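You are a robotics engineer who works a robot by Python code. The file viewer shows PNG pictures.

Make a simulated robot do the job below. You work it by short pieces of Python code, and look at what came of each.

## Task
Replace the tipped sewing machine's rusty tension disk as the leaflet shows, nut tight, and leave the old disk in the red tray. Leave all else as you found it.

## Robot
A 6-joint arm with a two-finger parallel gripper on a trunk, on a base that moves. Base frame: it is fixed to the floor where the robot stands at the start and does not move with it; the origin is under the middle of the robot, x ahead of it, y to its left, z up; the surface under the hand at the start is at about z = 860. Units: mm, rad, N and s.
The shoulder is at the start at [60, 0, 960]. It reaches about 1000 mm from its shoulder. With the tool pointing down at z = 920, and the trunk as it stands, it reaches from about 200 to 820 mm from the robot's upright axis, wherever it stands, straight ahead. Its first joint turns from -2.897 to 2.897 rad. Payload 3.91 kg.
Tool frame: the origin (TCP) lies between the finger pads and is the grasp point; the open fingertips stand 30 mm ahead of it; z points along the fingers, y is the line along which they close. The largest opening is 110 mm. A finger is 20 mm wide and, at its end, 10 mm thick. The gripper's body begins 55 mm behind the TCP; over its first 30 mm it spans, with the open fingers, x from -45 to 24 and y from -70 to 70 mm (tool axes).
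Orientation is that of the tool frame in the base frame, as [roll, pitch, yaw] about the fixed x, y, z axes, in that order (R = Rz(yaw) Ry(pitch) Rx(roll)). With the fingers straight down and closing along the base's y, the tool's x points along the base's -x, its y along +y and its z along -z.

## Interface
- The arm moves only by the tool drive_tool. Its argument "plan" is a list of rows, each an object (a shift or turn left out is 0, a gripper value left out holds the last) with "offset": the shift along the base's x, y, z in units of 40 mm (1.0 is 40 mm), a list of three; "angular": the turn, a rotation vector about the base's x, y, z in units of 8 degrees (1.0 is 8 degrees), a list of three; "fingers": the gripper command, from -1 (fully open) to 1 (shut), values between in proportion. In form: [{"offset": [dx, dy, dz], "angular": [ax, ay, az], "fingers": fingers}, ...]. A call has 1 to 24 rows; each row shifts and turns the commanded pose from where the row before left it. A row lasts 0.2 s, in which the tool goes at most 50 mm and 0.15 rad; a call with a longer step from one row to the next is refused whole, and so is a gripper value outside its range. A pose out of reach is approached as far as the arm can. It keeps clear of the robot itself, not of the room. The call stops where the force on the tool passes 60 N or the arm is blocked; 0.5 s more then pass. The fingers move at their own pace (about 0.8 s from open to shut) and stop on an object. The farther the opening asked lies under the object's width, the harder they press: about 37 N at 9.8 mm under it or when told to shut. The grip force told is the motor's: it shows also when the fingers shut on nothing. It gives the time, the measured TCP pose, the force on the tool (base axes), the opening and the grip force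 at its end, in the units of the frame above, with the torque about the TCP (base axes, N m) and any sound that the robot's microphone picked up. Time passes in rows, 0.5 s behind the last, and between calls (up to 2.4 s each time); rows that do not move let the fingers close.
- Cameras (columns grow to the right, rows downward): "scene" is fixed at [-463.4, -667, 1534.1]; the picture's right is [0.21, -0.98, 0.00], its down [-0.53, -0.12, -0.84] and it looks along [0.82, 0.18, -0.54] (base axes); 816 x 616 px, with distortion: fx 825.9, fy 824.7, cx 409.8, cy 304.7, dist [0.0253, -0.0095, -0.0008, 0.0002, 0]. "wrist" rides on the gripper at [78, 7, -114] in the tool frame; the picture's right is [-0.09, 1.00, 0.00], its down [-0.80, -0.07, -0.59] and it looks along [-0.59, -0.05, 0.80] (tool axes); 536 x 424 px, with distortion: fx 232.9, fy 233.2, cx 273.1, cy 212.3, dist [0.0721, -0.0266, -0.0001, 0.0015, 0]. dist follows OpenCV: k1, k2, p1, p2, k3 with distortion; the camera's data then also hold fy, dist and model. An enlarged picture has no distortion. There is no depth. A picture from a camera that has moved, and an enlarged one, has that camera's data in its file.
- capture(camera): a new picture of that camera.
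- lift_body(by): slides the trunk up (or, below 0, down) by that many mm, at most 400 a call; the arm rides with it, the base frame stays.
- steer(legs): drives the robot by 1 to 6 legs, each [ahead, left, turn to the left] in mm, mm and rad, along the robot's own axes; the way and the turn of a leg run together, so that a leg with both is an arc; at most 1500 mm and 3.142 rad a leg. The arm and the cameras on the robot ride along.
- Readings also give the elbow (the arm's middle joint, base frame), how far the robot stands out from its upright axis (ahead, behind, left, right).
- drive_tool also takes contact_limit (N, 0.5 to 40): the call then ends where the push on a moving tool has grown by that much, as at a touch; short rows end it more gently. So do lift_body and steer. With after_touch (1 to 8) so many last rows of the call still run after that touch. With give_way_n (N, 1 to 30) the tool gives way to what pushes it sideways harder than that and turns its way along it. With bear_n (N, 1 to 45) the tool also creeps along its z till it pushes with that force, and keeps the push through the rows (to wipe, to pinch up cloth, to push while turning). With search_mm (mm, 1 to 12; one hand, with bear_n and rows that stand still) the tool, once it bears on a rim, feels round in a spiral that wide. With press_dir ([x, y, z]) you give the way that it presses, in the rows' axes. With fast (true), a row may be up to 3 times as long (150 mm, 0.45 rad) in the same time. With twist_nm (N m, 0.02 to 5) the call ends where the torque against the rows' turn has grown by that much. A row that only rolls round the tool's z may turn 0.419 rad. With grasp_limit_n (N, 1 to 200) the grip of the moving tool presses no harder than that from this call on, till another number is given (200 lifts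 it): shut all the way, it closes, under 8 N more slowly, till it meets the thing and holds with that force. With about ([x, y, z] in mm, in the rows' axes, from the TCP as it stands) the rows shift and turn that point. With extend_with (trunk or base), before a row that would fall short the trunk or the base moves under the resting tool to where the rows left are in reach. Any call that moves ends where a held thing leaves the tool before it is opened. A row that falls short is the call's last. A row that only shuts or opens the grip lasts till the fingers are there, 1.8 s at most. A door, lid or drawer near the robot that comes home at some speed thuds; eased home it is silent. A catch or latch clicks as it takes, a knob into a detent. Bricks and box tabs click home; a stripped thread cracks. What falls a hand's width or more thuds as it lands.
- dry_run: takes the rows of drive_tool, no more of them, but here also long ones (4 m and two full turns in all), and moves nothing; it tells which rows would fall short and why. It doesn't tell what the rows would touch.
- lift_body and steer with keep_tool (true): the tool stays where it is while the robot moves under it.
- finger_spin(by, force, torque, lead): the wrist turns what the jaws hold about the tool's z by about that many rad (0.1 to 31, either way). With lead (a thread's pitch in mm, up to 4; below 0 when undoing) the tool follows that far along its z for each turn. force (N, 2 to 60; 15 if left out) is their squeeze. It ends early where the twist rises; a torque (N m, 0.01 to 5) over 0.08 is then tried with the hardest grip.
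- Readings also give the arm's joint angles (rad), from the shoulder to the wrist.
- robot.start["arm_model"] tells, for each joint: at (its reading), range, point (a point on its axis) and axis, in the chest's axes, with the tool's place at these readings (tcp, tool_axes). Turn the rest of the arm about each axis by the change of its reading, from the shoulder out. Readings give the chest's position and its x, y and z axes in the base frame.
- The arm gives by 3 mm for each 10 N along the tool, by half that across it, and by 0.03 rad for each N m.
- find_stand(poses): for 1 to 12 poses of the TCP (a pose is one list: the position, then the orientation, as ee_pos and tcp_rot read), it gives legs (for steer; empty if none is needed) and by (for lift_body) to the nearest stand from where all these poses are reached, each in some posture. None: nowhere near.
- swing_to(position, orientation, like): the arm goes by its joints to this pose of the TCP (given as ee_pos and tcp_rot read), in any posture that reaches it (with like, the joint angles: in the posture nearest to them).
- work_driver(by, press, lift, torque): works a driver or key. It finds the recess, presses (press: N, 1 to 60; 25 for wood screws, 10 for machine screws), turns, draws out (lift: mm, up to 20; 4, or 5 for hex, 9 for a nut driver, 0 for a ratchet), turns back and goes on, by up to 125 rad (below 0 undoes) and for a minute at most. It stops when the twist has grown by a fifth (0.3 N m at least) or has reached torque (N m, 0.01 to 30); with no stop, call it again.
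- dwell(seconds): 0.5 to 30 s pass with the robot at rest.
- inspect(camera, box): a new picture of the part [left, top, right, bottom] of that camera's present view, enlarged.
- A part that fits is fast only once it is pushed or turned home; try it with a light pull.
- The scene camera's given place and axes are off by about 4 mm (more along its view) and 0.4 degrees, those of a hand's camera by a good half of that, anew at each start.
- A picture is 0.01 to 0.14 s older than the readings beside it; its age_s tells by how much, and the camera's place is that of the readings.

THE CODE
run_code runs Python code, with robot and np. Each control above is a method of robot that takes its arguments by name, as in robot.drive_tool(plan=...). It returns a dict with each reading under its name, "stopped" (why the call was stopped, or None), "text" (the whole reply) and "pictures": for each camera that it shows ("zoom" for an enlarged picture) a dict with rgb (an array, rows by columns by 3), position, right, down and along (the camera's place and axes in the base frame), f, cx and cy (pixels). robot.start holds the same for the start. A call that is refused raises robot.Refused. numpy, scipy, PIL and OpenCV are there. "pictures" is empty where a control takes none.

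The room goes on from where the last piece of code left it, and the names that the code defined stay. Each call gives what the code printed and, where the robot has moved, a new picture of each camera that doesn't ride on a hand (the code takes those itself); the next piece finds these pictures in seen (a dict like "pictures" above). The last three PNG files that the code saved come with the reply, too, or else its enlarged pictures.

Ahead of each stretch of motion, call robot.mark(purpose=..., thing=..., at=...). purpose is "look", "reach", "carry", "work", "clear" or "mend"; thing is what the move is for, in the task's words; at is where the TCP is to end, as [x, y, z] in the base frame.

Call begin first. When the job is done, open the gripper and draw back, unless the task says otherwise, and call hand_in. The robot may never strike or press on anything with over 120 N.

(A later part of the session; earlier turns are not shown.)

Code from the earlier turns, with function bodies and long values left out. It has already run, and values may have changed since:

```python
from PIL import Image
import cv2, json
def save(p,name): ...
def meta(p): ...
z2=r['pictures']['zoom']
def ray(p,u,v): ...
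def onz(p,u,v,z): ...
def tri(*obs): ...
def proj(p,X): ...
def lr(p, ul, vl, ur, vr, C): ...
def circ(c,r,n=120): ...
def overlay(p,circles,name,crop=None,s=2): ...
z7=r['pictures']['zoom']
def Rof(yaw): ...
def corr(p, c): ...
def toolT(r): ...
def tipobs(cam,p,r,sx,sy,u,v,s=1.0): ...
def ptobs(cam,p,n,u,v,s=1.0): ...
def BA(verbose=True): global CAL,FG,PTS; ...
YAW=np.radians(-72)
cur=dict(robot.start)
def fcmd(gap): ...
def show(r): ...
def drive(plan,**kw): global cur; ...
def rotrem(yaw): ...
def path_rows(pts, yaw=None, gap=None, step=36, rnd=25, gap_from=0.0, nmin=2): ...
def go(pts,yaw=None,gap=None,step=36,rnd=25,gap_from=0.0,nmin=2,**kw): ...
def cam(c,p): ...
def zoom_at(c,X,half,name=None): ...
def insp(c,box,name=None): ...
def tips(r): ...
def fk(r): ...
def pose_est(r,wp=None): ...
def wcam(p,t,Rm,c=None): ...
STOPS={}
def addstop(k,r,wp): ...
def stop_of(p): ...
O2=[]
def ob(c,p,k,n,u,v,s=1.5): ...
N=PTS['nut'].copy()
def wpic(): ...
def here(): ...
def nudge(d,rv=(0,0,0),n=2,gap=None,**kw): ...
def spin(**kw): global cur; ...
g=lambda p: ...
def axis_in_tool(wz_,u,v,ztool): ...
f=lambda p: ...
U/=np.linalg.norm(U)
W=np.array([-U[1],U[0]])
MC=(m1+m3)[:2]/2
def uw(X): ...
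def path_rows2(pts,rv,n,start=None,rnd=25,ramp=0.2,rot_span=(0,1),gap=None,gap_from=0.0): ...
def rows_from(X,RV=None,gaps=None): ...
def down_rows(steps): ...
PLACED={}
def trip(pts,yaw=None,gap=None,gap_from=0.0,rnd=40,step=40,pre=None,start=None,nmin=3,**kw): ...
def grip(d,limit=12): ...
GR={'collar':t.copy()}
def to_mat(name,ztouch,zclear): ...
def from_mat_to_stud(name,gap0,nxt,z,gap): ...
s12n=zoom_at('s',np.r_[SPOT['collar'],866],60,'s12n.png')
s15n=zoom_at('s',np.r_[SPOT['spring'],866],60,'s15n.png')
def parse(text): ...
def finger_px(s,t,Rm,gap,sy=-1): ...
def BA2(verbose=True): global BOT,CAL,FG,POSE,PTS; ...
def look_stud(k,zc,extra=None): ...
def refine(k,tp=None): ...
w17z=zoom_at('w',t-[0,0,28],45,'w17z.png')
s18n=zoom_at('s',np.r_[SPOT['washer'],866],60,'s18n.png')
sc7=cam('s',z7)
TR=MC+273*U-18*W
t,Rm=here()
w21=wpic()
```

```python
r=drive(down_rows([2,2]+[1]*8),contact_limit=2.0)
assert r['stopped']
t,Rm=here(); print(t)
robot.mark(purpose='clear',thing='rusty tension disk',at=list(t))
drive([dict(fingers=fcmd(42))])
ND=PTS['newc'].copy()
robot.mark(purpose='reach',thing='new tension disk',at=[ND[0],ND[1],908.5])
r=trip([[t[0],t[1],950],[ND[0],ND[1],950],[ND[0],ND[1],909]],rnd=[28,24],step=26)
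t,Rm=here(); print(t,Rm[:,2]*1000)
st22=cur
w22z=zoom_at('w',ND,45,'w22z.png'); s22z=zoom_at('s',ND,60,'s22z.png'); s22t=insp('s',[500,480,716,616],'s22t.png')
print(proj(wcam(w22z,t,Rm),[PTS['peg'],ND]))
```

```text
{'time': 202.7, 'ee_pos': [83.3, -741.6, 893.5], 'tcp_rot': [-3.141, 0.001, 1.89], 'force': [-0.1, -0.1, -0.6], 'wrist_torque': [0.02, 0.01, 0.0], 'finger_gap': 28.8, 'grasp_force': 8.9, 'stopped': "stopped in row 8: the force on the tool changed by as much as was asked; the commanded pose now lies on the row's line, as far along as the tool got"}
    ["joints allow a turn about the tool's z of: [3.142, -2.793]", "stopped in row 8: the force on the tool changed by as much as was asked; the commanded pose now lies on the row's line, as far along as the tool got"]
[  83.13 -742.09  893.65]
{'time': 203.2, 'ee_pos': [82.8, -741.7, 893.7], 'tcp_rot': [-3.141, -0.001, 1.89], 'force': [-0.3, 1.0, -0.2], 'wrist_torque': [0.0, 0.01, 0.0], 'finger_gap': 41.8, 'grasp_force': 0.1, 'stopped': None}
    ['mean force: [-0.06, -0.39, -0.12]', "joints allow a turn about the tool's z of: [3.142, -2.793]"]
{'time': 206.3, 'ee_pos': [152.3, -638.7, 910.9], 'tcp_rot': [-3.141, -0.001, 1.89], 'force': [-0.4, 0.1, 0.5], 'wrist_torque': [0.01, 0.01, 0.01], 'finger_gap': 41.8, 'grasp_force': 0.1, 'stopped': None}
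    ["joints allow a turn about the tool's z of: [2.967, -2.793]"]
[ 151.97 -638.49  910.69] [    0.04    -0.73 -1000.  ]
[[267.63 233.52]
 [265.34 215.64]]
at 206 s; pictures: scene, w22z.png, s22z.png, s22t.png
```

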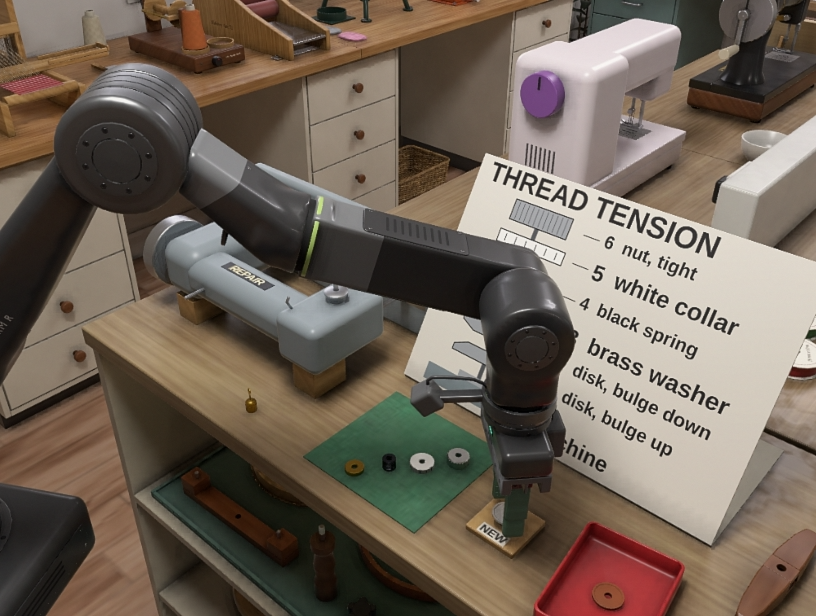

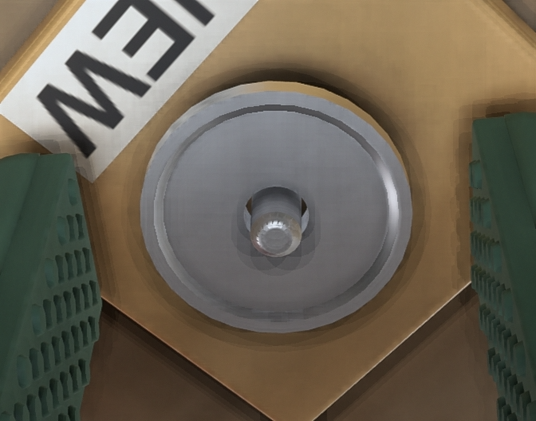

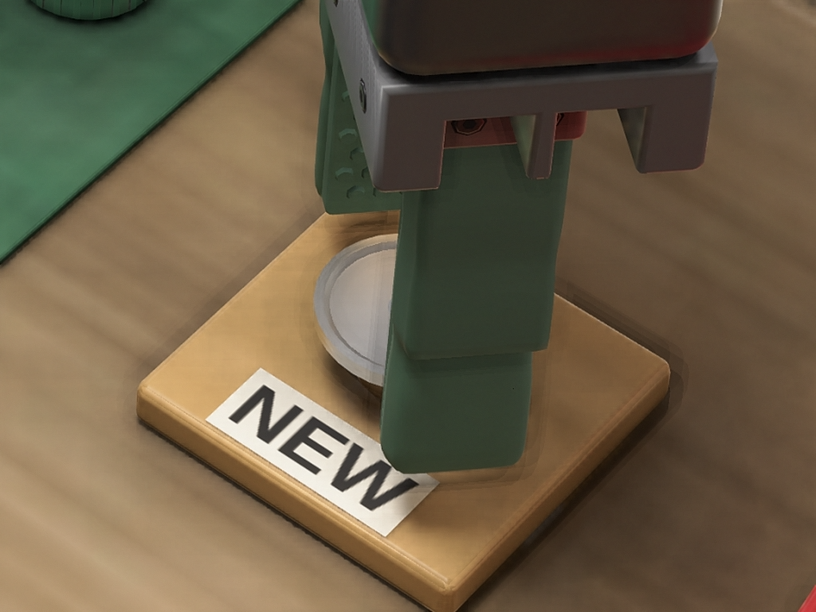

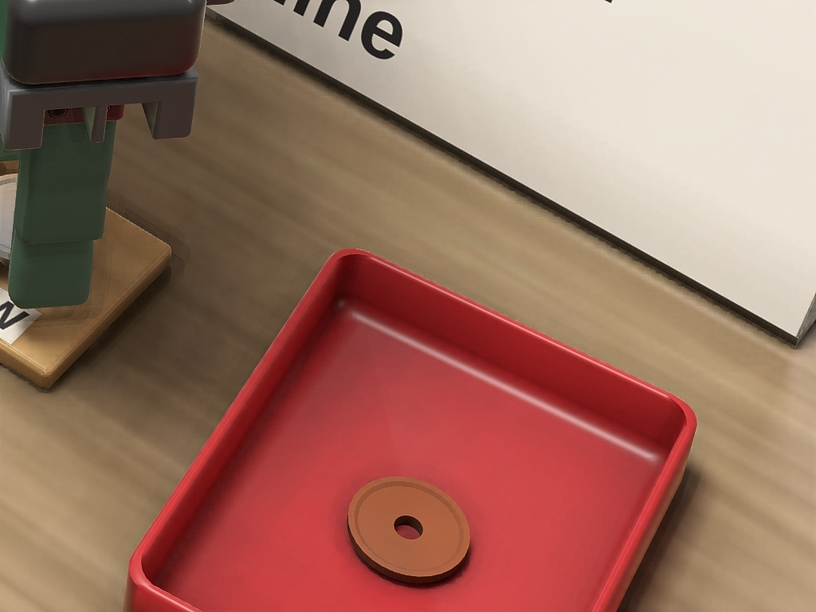

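```python
addstop(22,st22,w22z)
fp=finger_px(s22z,STOPS[22]['t'],STOPS[22]['R'],st22['finger_gap']); print(fp)
ob('w',w22z,22,'newc',276.3,214,1.2); ob('w',w22z,22,'peg',275.5,234,1.5)
ob('s',s22z,22,('mid',-1,8,15),fp[0][0],None,.25); ob('s',s22z,22,('tip',1,1),326,215,.4); ob('s',s22z,22,('bot',),None,fp[2],.4)
ob('w',w22z,22,('tip',1,1),472.5,119,1.5);ob('w',w22z,22,('tip',1,-1),74,153,1.5)
BA2()
ND=PTS['newc'].copy(); t,Rm=POSE[22]; print('disk in tool',Rm.T@(ND-t))
overlay(wcam(w22z,t,Rm),[(ND+[0,0,0.8],15),(ND+[0,0,-1.7],15),(ND,3.5)],'a.png',crop=(100,50,450,360),s=3)
overlay(cam('s',z2),[(ND+[0,0,0.8],15),(ND+[0,0,-1.7],15),(ND,3.5)],'b.png',crop=(260,160,510,380),s=4)
```

```text
22 [ 151.97 -638.49  910.69] from [[152.3, -638.7, 910.9], [151.9, -638.3, 910.1], [151.7, -638.5, 911.1]]
(array([440.,  94.]), np.float64(382.76918358115586), np.float64(424.5857142857143))
cost 113.89011238106822 scene [1.41 0.93 5.51] [-2.36  0.54 -6.33] wrist [1.97 0.3  6.86] [2.76 1.29 0.85] finger [ 0.69 -0.4  -0.43] [-0.7   0.27]
corner [385.19  -8.87 860.23] +- [1.14 1.09 1.42]
dial [ 538.58 -210.45  990.86] +- [2.39 1.24 2.07]
guide [ 332.65 -345.96  992.96] +- [0.41 0.34 0.58]
m1 [ 343.96 -476.22  861.35] +- [0.67 0.54 0.56]
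m3 [ 121.8  -547.49  860.85] +- [0.67 0.54 0.54]
m4 [ 204.2  -398.68  861.09] +- [0.62 0.51 0.52]
newc [ 152.12 -638.84  879.96] +- [0.44 0.44 0.63]
nut [ 366.47 -394.63 1032.29] +- [0.2  0.23 0.45]
peg [ 152.1  -638.83  884.59] +- [0.45 0.45 0.63]
stud [ 366.41 -394.65 1030.16] +- [0.19 0.21 0.36]
stop 0 [ 400.42 -178.47 1231.62] [-0.08  0.64  1.1 ]
stop 1 [ 363.88 -397.28 1074.85] [ 0.02 -0.49 -0.03]
stop 2 [ 367.9  -394.21 1046.64] [-0.07 -0.43 -0.37]
stop 3 [ 366.82 -395.45 1050.64] [-0.24 -0.1   0.06]
stop 9 [ 365.87 -395.24 1044.07] [ 0.09 -0.52  0.01]
stop 10 [ 366.88 -396.22 1043.21] [ 0.16 -0.21 -0.2 ]
stop 12 [ 366.1  -396.02 1030.83] [ 0.04  0.02 -0.5 ]
stop 13 [ 366.25 -394.82 1030.62] [ 0.18  0.03 -0.12]
stop 15 [ 367.51 -396.41 1024.49] [-0.42  0.33 -0.06]
stop 22 [ 152.27 -637.74  911.43] [0.3  0.75 0.74]
[('w', 0, ('tip', -1, -1), [-0.6, -1.9]), ('w', 1, 'newc', [1.6, 0.1]), ('w', 2, ('tip', -1, -1), [0.3, -1.5]), ('s', None, 'stud', [-1.8, 1.4]), ('s', 22, ('mid', -1, 8, 15), [4.3]), ('s', 22, ('tip', 1, 1), [-4.4, -6.8]), ('s', 22, ('bot',), [7.5])]
disk in tool [-0.96 -0.45 31.47]
at 206 s; pictures: a.png, b.png
```

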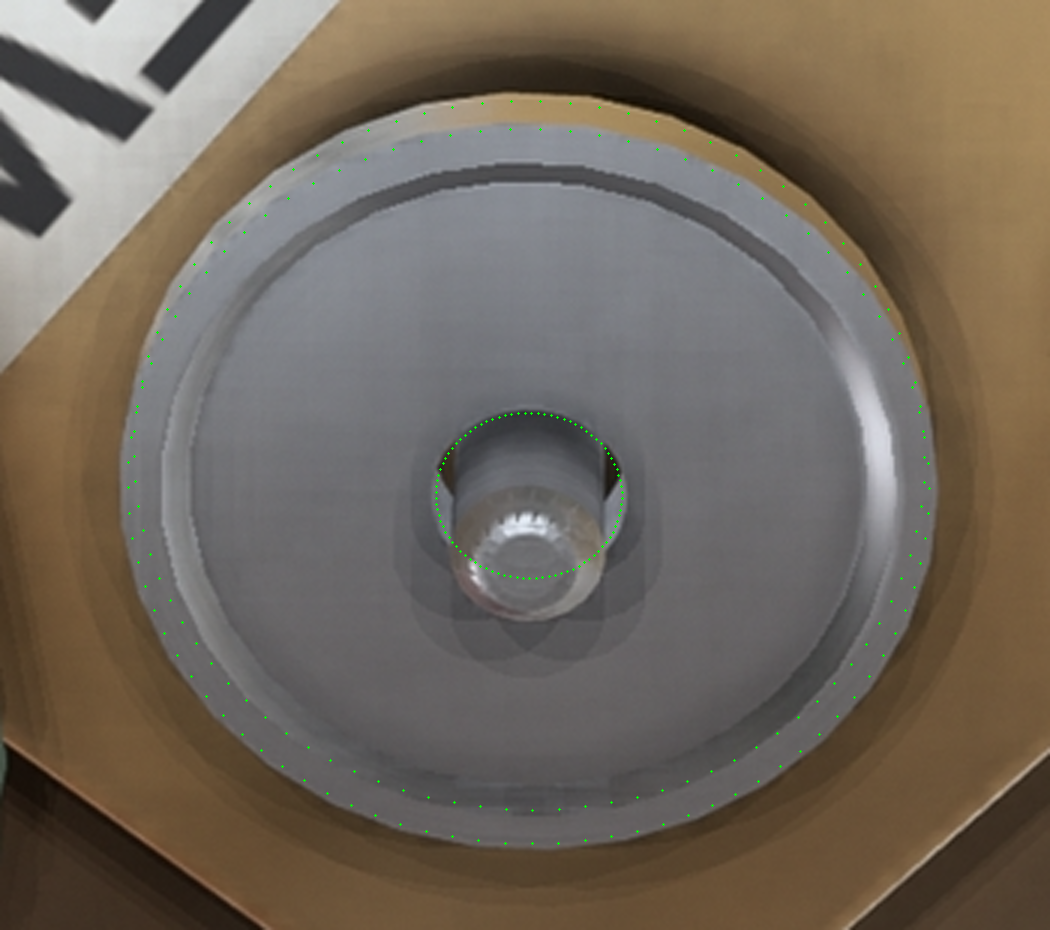

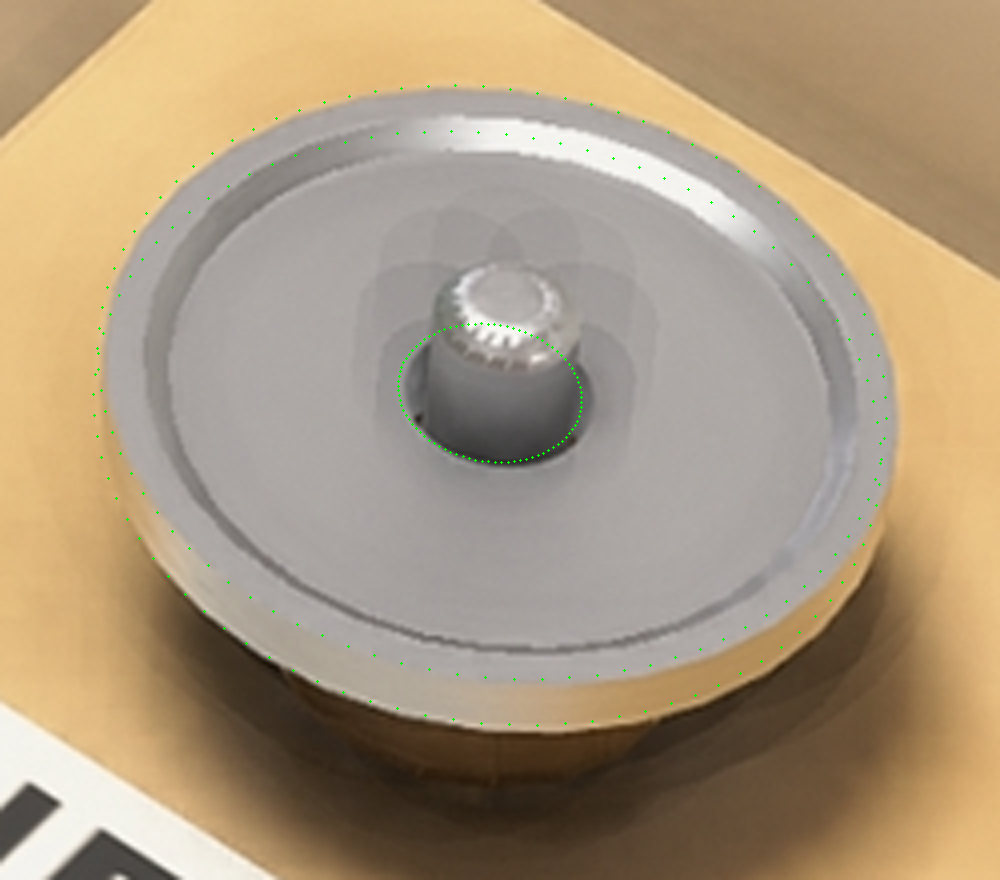

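```python
O2[:]=[o for o in O2 if not (o[2]==22 and not isinstance(o[3],str) and o[3][0] in('mid','bot'))]
BA2()
ND=PTS['newc'].copy(); t,Rm=POSE[22]; print('disk in tool',Rm.T@(ND-t))
g=st22['finger_gap']; q=cam('s',s22z)
im=cv2.resize(np.clip(s22z['rgb'][170:490,290:560]*1.5,0,255).astype(np.uint8),None,fx=3,fy=3,interpolation=cv2.INTER_CUBIC)
for sx in(1,-1):
    for y,z in ((g/2+FG[0],30),(-g/2-FG[0],30),(-g/2-8,30),(-g/2-8,15)):
        u,v=proj(q,t+Rm@np.array([sx*10,y,z])); cv2.circle(im,(int((u-290)*3+1),int((v-170)*3+1)),3,(255,0,0),-1)
Image.fromarray(im).save('a.png')
overlay(wcam(w22z,t,Rm),[(ND+[0,0,0.8],15),(ND+[0,0,-1.7],15),(ND,3.5)],'b.png',crop=(100,50,450,360),s=3)
```

```text
cost 15.660159786785648 scene [ 0.89  0.9  12.08] [-3.17  0.51 -5.93] wrist [ 2.06 -0.53  6.62] [-1.03  0.42  2.19] finger [ 0.8  -0.13 -0.26] [0.69 0.04]
corner [386.55  -9.84 858.95] +- [1.15 1.1  1.43]
dial [ 539.28 -211.11  989.05] +- [2.4  1.25 2.08]
guide [ 332.78 -346.08  992.02] +- [0.41 0.34 0.59]
m1 [ 343.64 -476.06  861.5 ] +- [0.67 0.54 0.56]
m3 [ 122.26 -546.68  861.5 ] +- [0.67 0.55 0.54]
m4 [ 204.51 -398.68  861.34] +- [0.62 0.51 0.52]
newc [ 151.23 -637.69  882.01] +- [0.44 0.45 0.64]
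nut [ 366.55 -394.84 1031.24] +- [0.2  0.23 0.45]
peg [ 151.22 -637.64  886.56] +- [0.45 0.45 0.64]
stud [ 366.51 -394.86 1029.08] +- [0.19 0.21 0.37]
stop 0 [ 400.54 -179.22 1230.33] [ 0.04 -0.11 -0.2 ]
stop 1 [ 363.83 -397.18 1074.92] [-0.02 -0.39  0.05]
stop 2 [ 367.96 -394.03 1046.87] [-0.01 -0.25 -0.13]
stop 3 [ 366.87 -395.28 1050.87] [-0.19  0.08  0.3 ]
stop 9 [ 365.93 -395.04 1044.33] [ 0.15 -0.32  0.26]
stop 10 [ 366.93 -396.03 1043.44] [ 0.22 -0.02  0.04]
stop 12 [ 366.16 -395.8  1031.11] [ 0.1   0.24 -0.22]
stop 13 [ 366.31 -394.6  1030.86] [0.24 0.25 0.12]
stop 15 [ 367.58 -396.15 1024.78] [-0.35  0.58  0.22]
stop 22 [ 151.74 -638.55  910.51] [-0.23 -0.06 -0.18]
[]
disk in tool [ 1.   -0.2  28.49]
at 206 s; pictures: a.png, b.png
```

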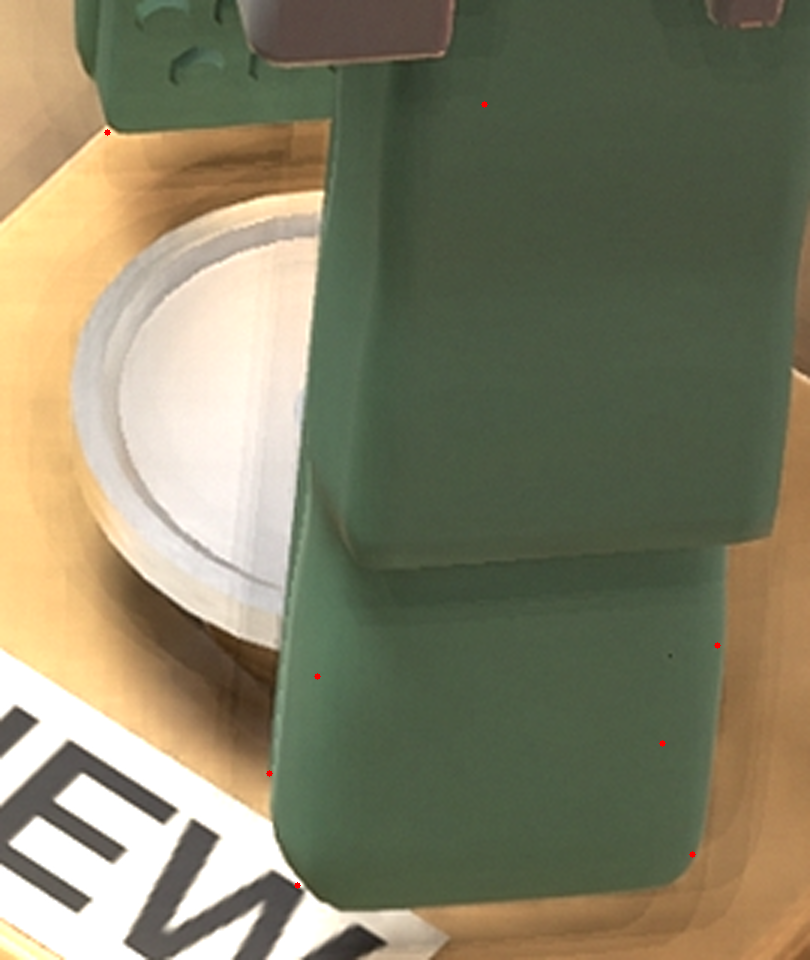

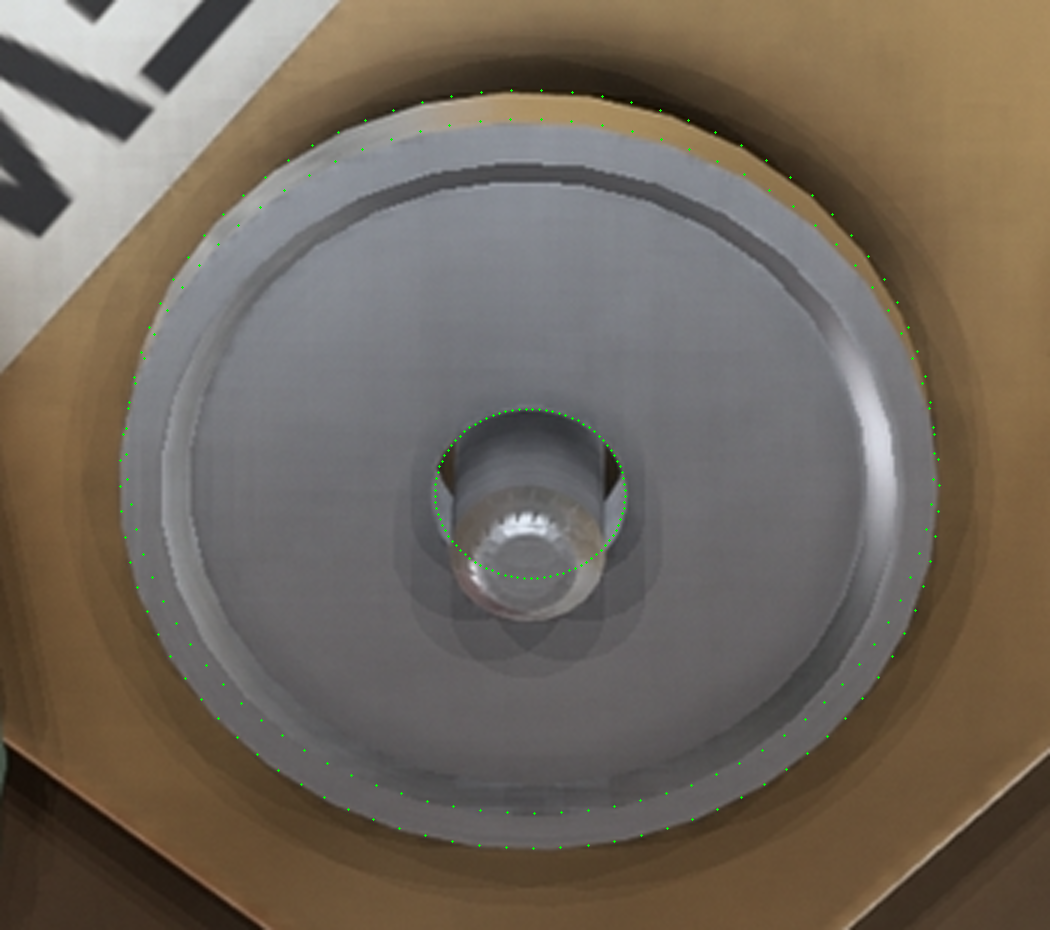

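```python
r=grip(np.array([ND[0],ND[1],908.1])-t,limit=20)
t,Rm=here(); print(t,Rm[:,2]*1000,Rm.T@(ND-t))
st23=cur
w23z=zoom_at('w',ND,45,'w23z.png'); s23z=zoom_at('s',ND,60,'s23z.png')
print(proj(wcam(w23z,t,Rm),[PTS['peg'],ND]))
```

```text
{'time': 207.6, 'ee_pos': [153.1, -637.8, 908.4], 'tcp_rot': [3.141, -0.002, 1.88], 'force': [-0.1, 0.5, 0.1], 'wrist_torque': [0.02, -0.02, -0.03], 'finger_gap': 29.0, 'grasp_force': 17.9, 'stopped': None}
    ["joints allow a turn about the tool's z of: [2.967, -2.793]"]
[ 151.68 -637.82  908.34] [    0.69     1.79 -1000.  ] [ 0.22 -0.42 26.33]
[[262.53 235.29]
 [263.03 215.32]]
at 208 s; pictures: scene, w23z.png, s23z.png
```

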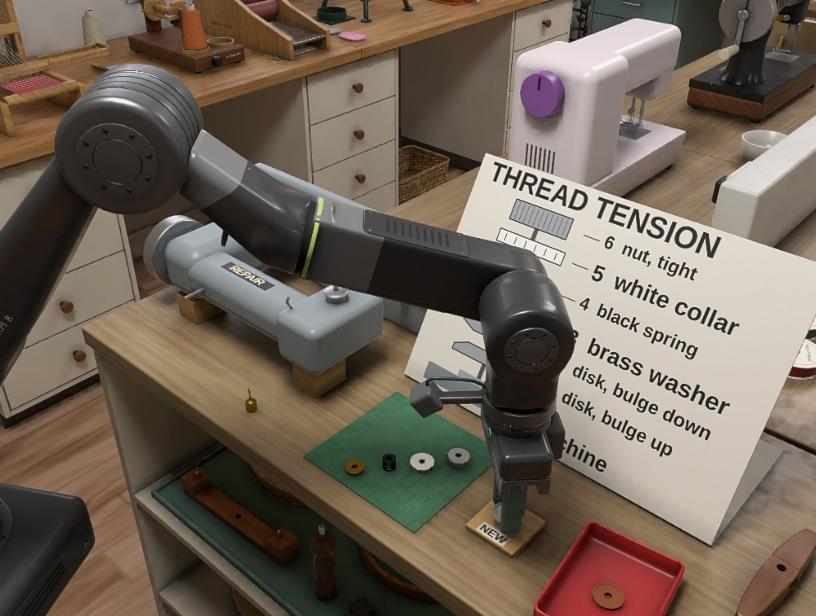

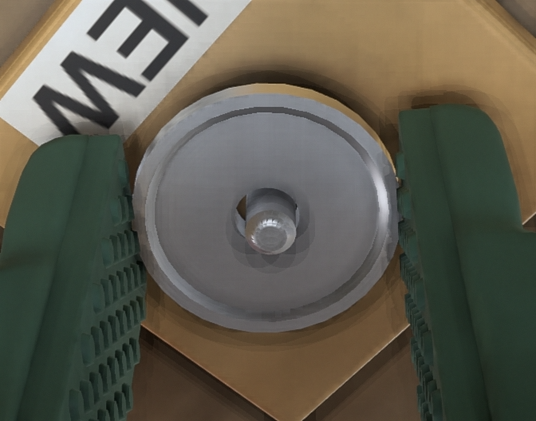

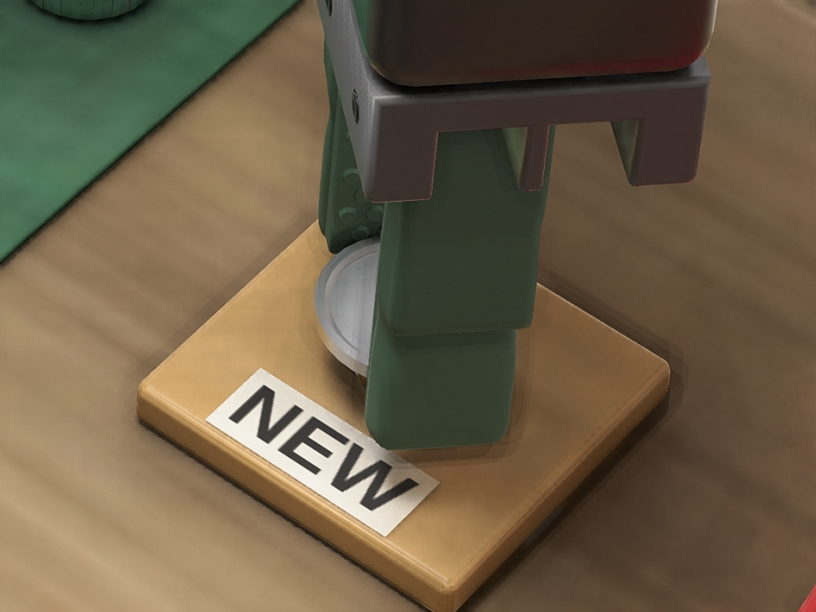

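```python
def to_stud(thing,zhover,zend,off=(0,0)):
    t,Rm=here(); x,y=N[0]+off[0],N[1]+off[1]
    robot.mark(purpose='carry',thing=thing,at=[x,y,zend])
    d=np.array([x,y])-t[:2]; d/=np.linalg.norm(d)
    return trip([[t[0],t[1],1010],[x-38*d[0],y-38*d[1],1096],[x,y,1092],[x,y,zhover]],rnd=[75,30,16],step=24)
r=to_stud('new tension disk',1064,1018.3)
t,Rm,w24z,s24z=look_stud(24,1029)
```

```text
{'time': 212.9, 'ee_pos': [366.2, -395.3, 1063.0], 'tcp_rot': [3.138, -0.002, 1.886], 'force': [0.5, 0.5, -1.4], 'wrist_torque': [0.02, -0.03, -0.02], 'finger_gap': 29.0, 'grasp_force': 17.4, 'stopped': None}
    ["joints allow a turn about the tool's z of: [2.443, -3.491]"]
read [ 366.23 -395.25 1062.52] refined [ 366.42 -395.03 1062.95] [   3.36    1.31 -999.99] axis in tool [ 0.04 -0.   33.95] tip px [267.53 184.32]
at 213 s; pictures: scene, w24z.png, s24z.png
```

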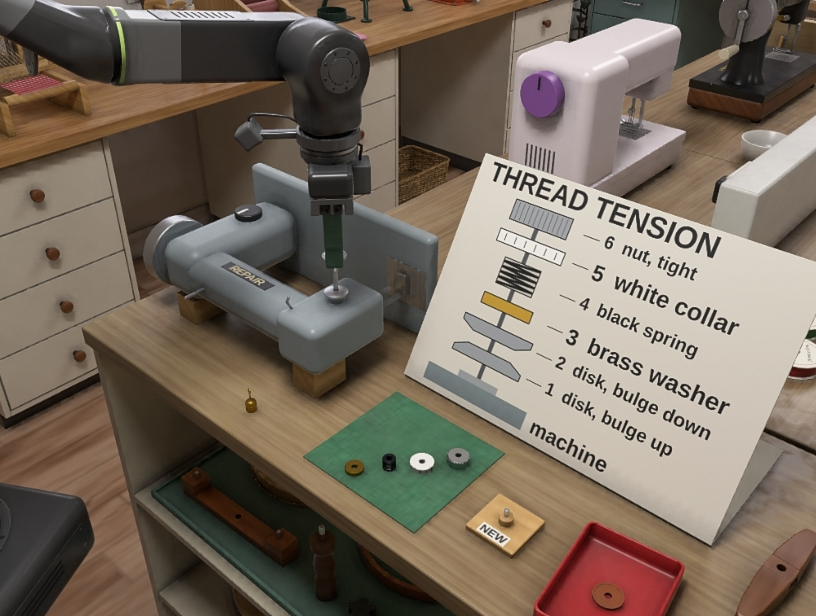

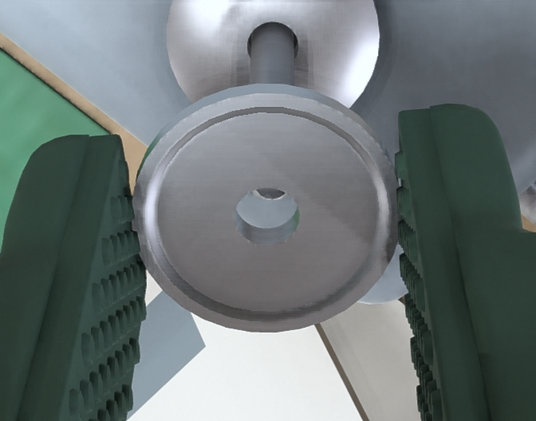

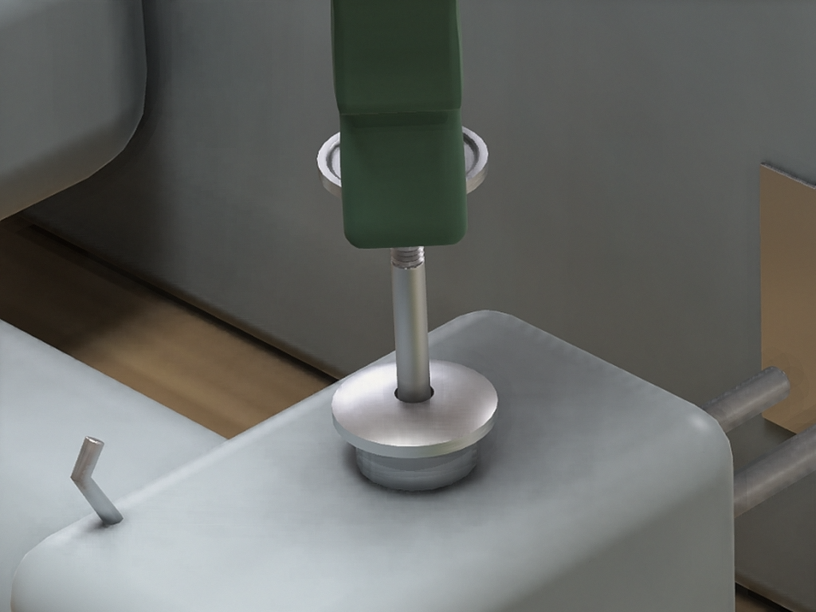

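```python
def slide_on(t,zend,limit=4,d=(0,0)):
    total=t[2]-zend+2.0
    steps=[1.5,1.5,2,2,3]; rest=total-sum(steps)-5.0
    if rest>0:
        n=int(np.ceil(rest/4.5)); steps+=[rest/n]*n+[1.0]*5
    else:
        steps=[1.5,1.5]; rest=total-3; n=int(np.ceil(rest/1.2)); steps+=[rest/n]*n
    rows=down_rows(steps); rows[0]['offset'][0]=float(d[0])/40; rows[0]['offset'][1]=float(d[1])/40
    return drive(rows,contact_limit=limit)
r=slide_on(t,1018.3)
t,Rm,w25z,s25z=look_stud(25,990)
```

```text
{'time': 215.9, 'ee_pos': [366.0, -393.9, 1029.0], 'tcp_rot': [3.138, 0.0, 1.886], 'force': [1.5, -0.2, -0.1], 'wrist_torque': [0.01, -0.05, 0.01], 'finger_gap': 28.9, 'grasp_force': 17.4, 'stopped': "stopped in row 13: the force on the tool changed by as much as was asked; the commanded pose now lies on the row's line, as far along as the tool got"}
    ["joints allow a turn about the tool's z of: [2.443, -3.491]", "stopped in row 13: the force on the tool changed by as much as was asked; the commanded pose now lies on the row's line, as far along as the tool got"]
read [ 365.96 -394.73 1029.8 ] refined [ 365.91 -394.53 1029.83] [   4.86   -0.64 -999.99] axis in tool [-0.5   0.27 39.83] tip px [269.57 379.94]
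at 216 s; pictures: scene, w25z.png, s25z.png
```

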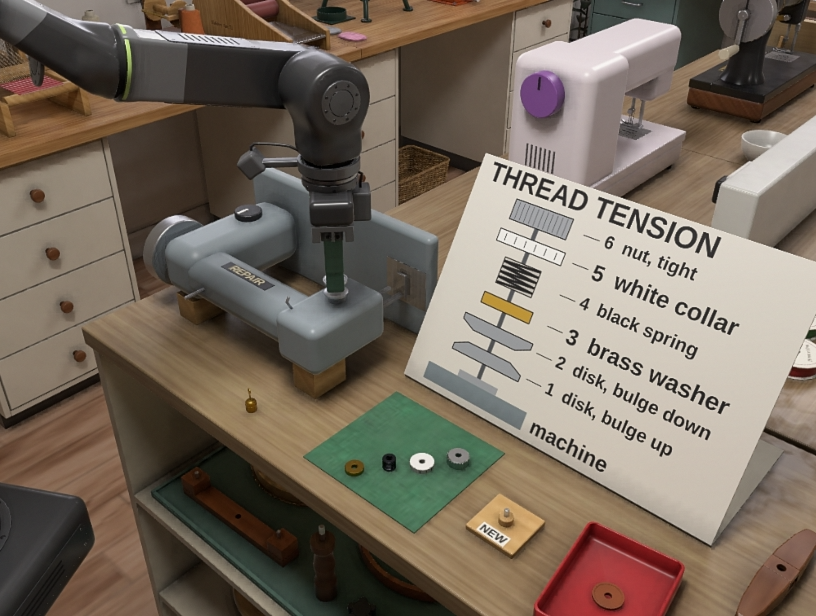

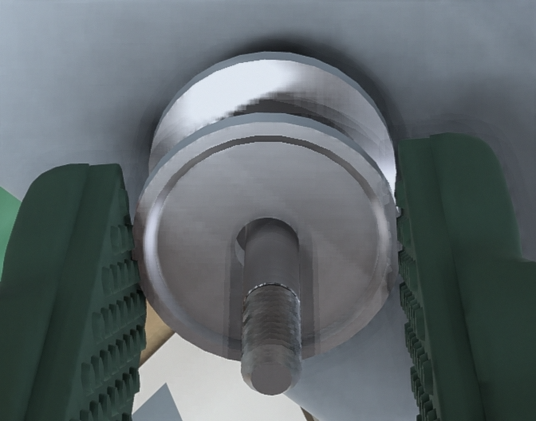

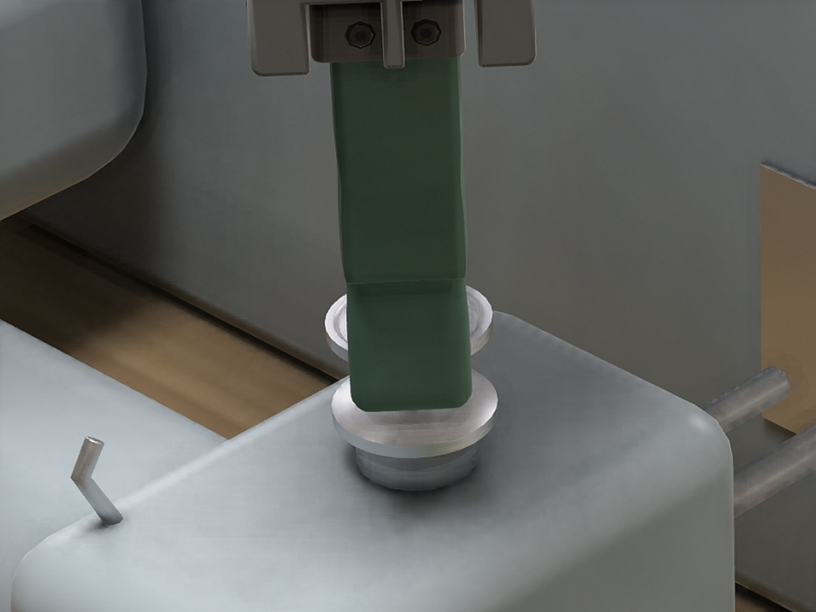

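```python
rows=down_rows([1,2,2.5,2,1,1,1,1,1,1]); rows[0]['offset'][0]=0.7/40; rows[0]['offset'][1]=-0.1/40
r=drive(rows,contact_limit=5)
t,Rm,w26z,s26z=look_stud(26,990)
```

```text
{'time': 218.2, 'ee_pos': [366.7, -394.8, 1018.3], 'tcp_rot': [3.138, -0.002, 1.886], 'force': [-1.0, 1.2, 4.0], 'wrist_torque': [0.04, 0.0, 0.03], 'finger_gap': 28.9, 'grasp_force': 18.2, 'stopped': None}
    ["joints allow a turn about the tool's z of: [2.443, -3.491]"]
read [ 366.43 -394.93 1018.58] refined [ 366.15 -394.7  1018.28] [   4.15    1.58 -999.99] axis in tool [-0.35  0.15 28.28] tip px [272.95 403.6 ]
at 218 s; pictures: scene, w26z.png, s26z.png
```

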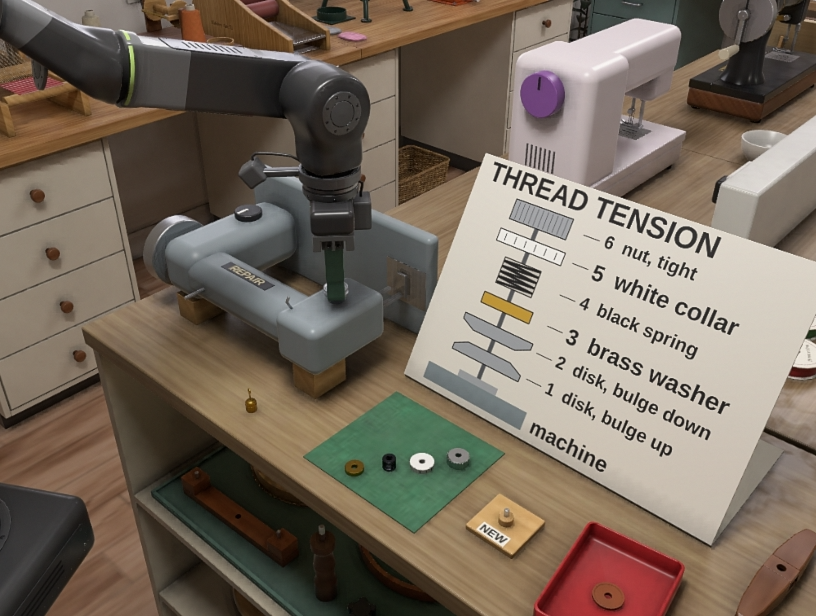

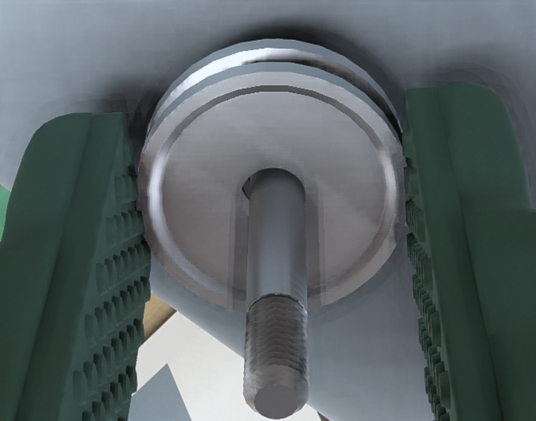

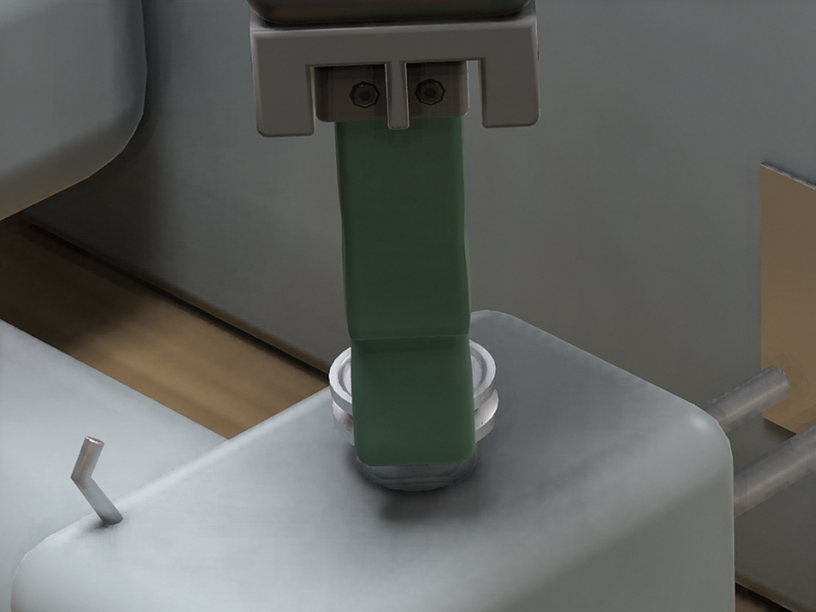

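```python
MZ=861.5
POS={'washer':onz(cam('s',s18n),397,306,MZ+6),'spring':onz(cam('s',s18n),633,252,MZ+14.5),'collar':onz(cam('s',s15n),624.5,295,MZ+6),'nut':onz(cam('s',s12n),646,269,MZ+12.3)}
for n in POS: print(n,POS[n],PLACED[n])
def to_part(thing0,gap0,name,thing,z,gap):
    t,Rm=here(); p=POS[name]
    robot.mark(purpose='clear',thing=thing0,at=list(t))
    drive([dict(fingers=fcmd(gap0))])
    robot.mark(purpose='reach',thing=thing,at=[p[0],p[1],z])
    return trip([[t[0],t[1],1088],[p[0],p[1],1030],[p[0],p[1],z]],rnd=[24,70],step=28,gap=gap,gap_from=0.4)
def look_part(k,name):
    p=POS[name]; w=zoom_at('w',p,45,f'w{k}z.png'); s=zoom_at('s',p,60,f's{k}z.png')
    t,Rm,_=pose_est(cur,w); print('pose',t,Rm[:,2]*1000,'part in tool',Rm.T@(p-t),'px',proj(wcam(w,t,Rm),p))
    return t,Rm,w,s
r=to_part('new tension disk',41,'washer','brass washer',894.0,35)
s27n=zoom_at('s',N-[0,0,25],60)
t,Rm,w27z,s27z=look_part(27,'washer')
```

```text
washer [ 196.47 -462.06  867.5 ] [ 195.96 -462.38  893.25]
spring [ 208.79 -499.27  876.  ] [ 208.82 -499.4   894.  ]
collar [ 220.4  -534.56  867.5 ] [ 219.56 -535.94  892.99]
nut [ 233.16 -574.04  873.8 ] [ 232.78 -572.49  894.94]
{'time': 219.4, 'ee_pos': [367.2, -395.3, 1016.9], 'tcp_rot': [3.14, -0.004, 1.886], 'force': [0.8, -0.9, -0.5], 'wrist_torque': [0.0, 0.0, -0.01], 'finger_gap': 40.8, 'grasp_force': 0.0, 'stopped': None}
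    ['mean force: [-0.29, -0.06, 0.37]', "joints allow a turn about the tool's z of: [2.443, -3.491]"]
{'time': 224.2, 'ee_pos': [196.5, -459.5, 892.6], 'tcp_rot': [3.139, 0.002, 1.887], 'force': [0.3, 0.5, -0.5], 'wrist_torque': [0.03, 0.01, 0.03], 'finger_gap': 34.6, 'grasp_force': 0.1, 'stopped': None}
    ["joints allow a turn about the tool's z of: [2.793, -2.967]"]
pose [ 195.79 -460.39  892.54] [    1.94    -1.77 -1000.  ] part in tool [-1.74  0.1  25.04] px [263.49 212.81]
at 224 s; pictures: scene, w27z.png, s27z.png
```

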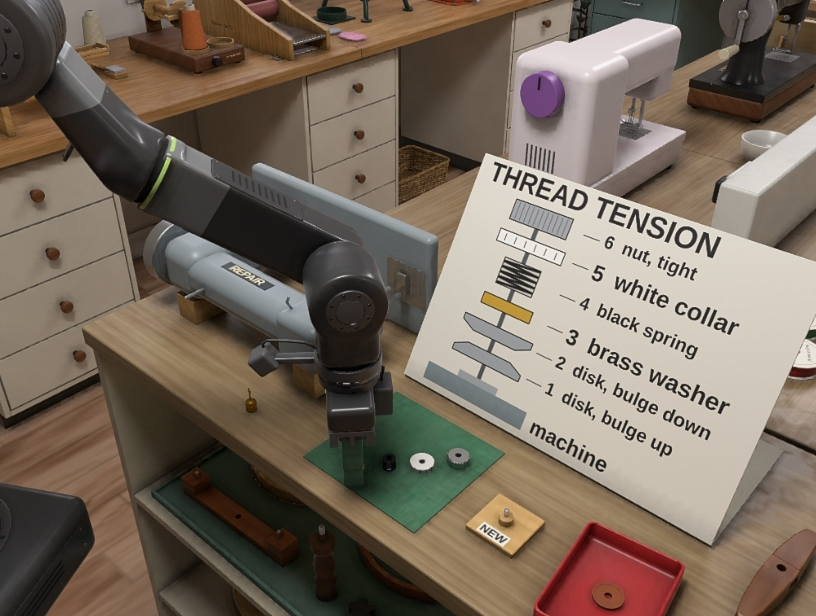

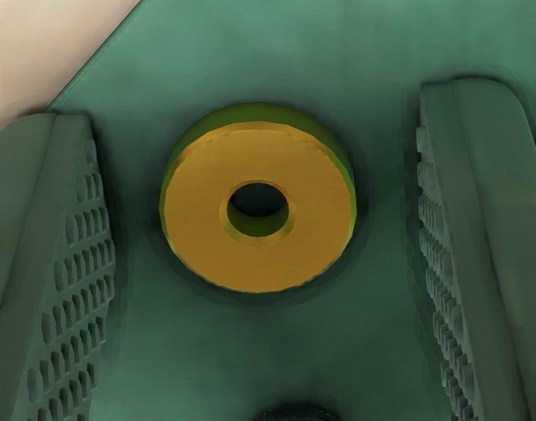

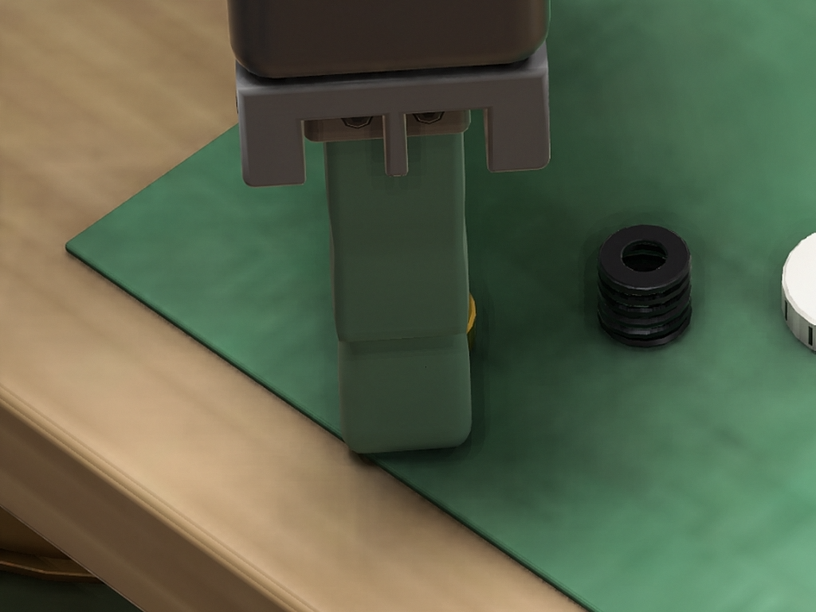

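```python
def part_in_tool(w,u,v,ztool): return axis_in_tool(w,u,v,ztool)
pt=part_in_tool(w27z,258,213.5,25.04); print(pt)
d=Rm@np.array([pt[0],pt[1],0]); d[2]=893.7-t[2]
r=grip(d,limit=15)
t,Rm,w28z,s28z=look_part(28,'washer')
```

```text
[-1.77 -0.51 25.04]
{'time': 225.7, 'ee_pos': [195.8, -462.8, 895.1], 'tcp_rot': [3.14, -0.004, 1.887], 'force': [0.6, 0.7, 1.0], 'wrist_torque': [0.04, -0.01, 0.0], 'finger_gap': 20.5, 'grasp_force': 14.0, 'stopped': None}
    ["joints allow a turn about the tool's z of: [2.793, -2.967]"]
pose [ 196.09 -463.37  895.23] [    0.48     2.19 -1000.  ] part in tool [ 1.07  0.74 27.74] px [266.66 216.46]
at 226 s; pictures: scene, w28z.png, s28z.png
```

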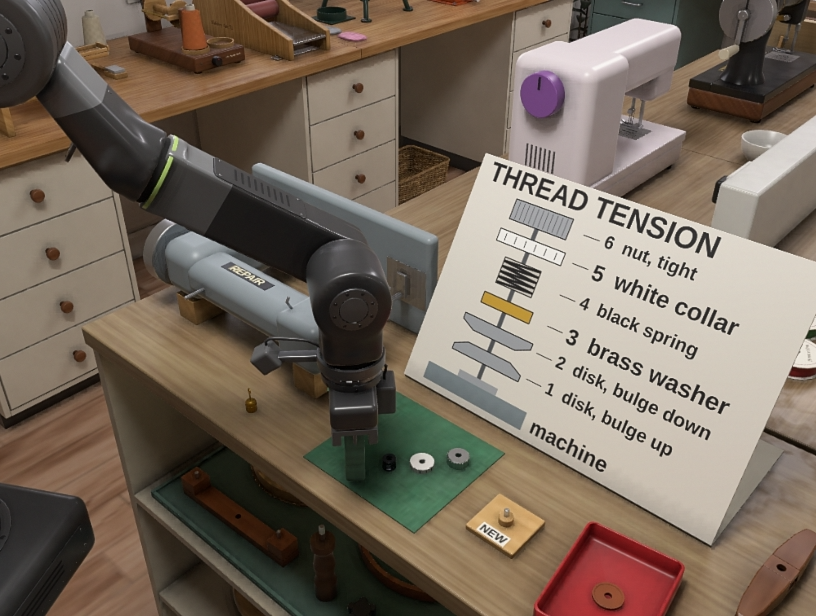

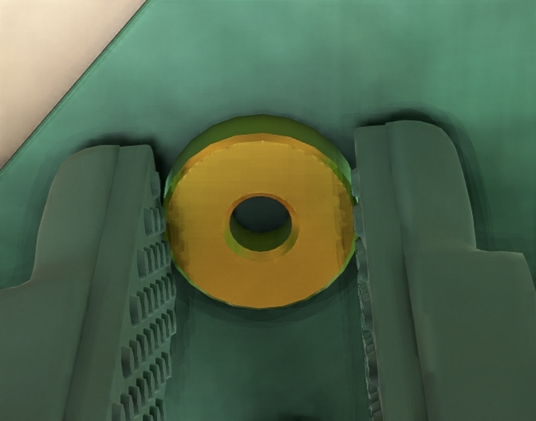

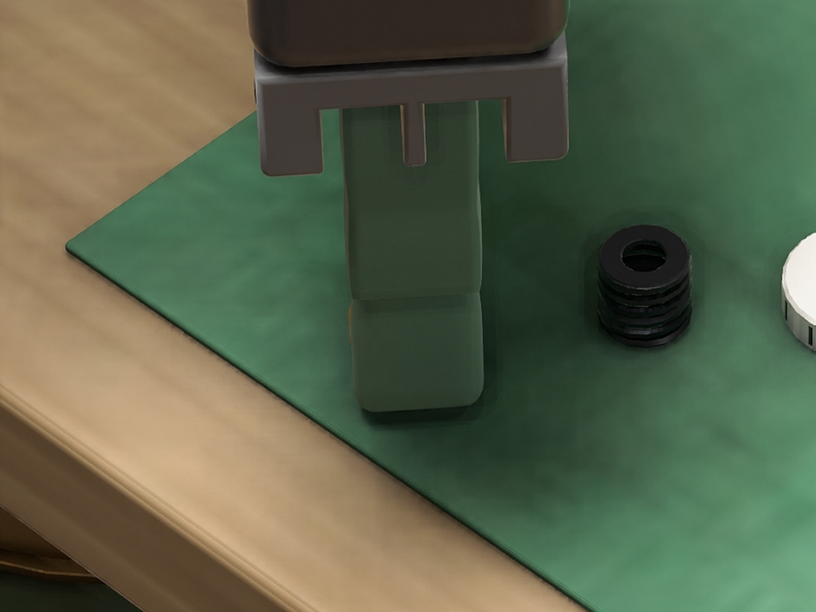

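```python
for zt in (26.5,27,27.5): print(axis_in_tool(w28z,261,227,zt))
print('earlier',axis_in_tool(w17z,272,230,26.0))
pt=axis_in_tool(w28z,261,227,27.0); off=-(Rof(YAW).as_matrix()@np.array([pt[0],pt[1],0]))[:2]; print(off)
r=to_stud('brass washer',1067.5,1025,off)
t,Rm,w29z,s29z=look_stud(29,1029); save(s27n,'s27n.png')
```

```text
[ 0.49  0.07 26.5 ]
[ 0.22  0.04 27.  ]
[-0.05  0.01 27.5 ]
earlier [-0.71 -0.15 26.  ]
[ 0.03 -0.22]
{'time': 230.6, 'ee_pos': [366.6, -394.0, 1065.9], 'tcp_rot': [3.14, -0.004, 1.887], 'force': [0.1, -0.3, -0.4], 'wrist_torque': [0.0, -0.02, 0.0], 'finger_gap': 20.5, 'grasp_force': 14.3, 'stopped': None}
    ["joints allow a turn about the tool's z of: [2.443, -3.491]"]
read [ 366.52 -394.76 1065.93] refined [ 366.45 -394.97 1065.71] [    0.67     2.66 -1000.  ] axis in tool [-0.09  0.02 36.71] tip px [273.99 194.58]
at 231 s; pictures: scene, w29z.png, s29z.png, s27n.png
```

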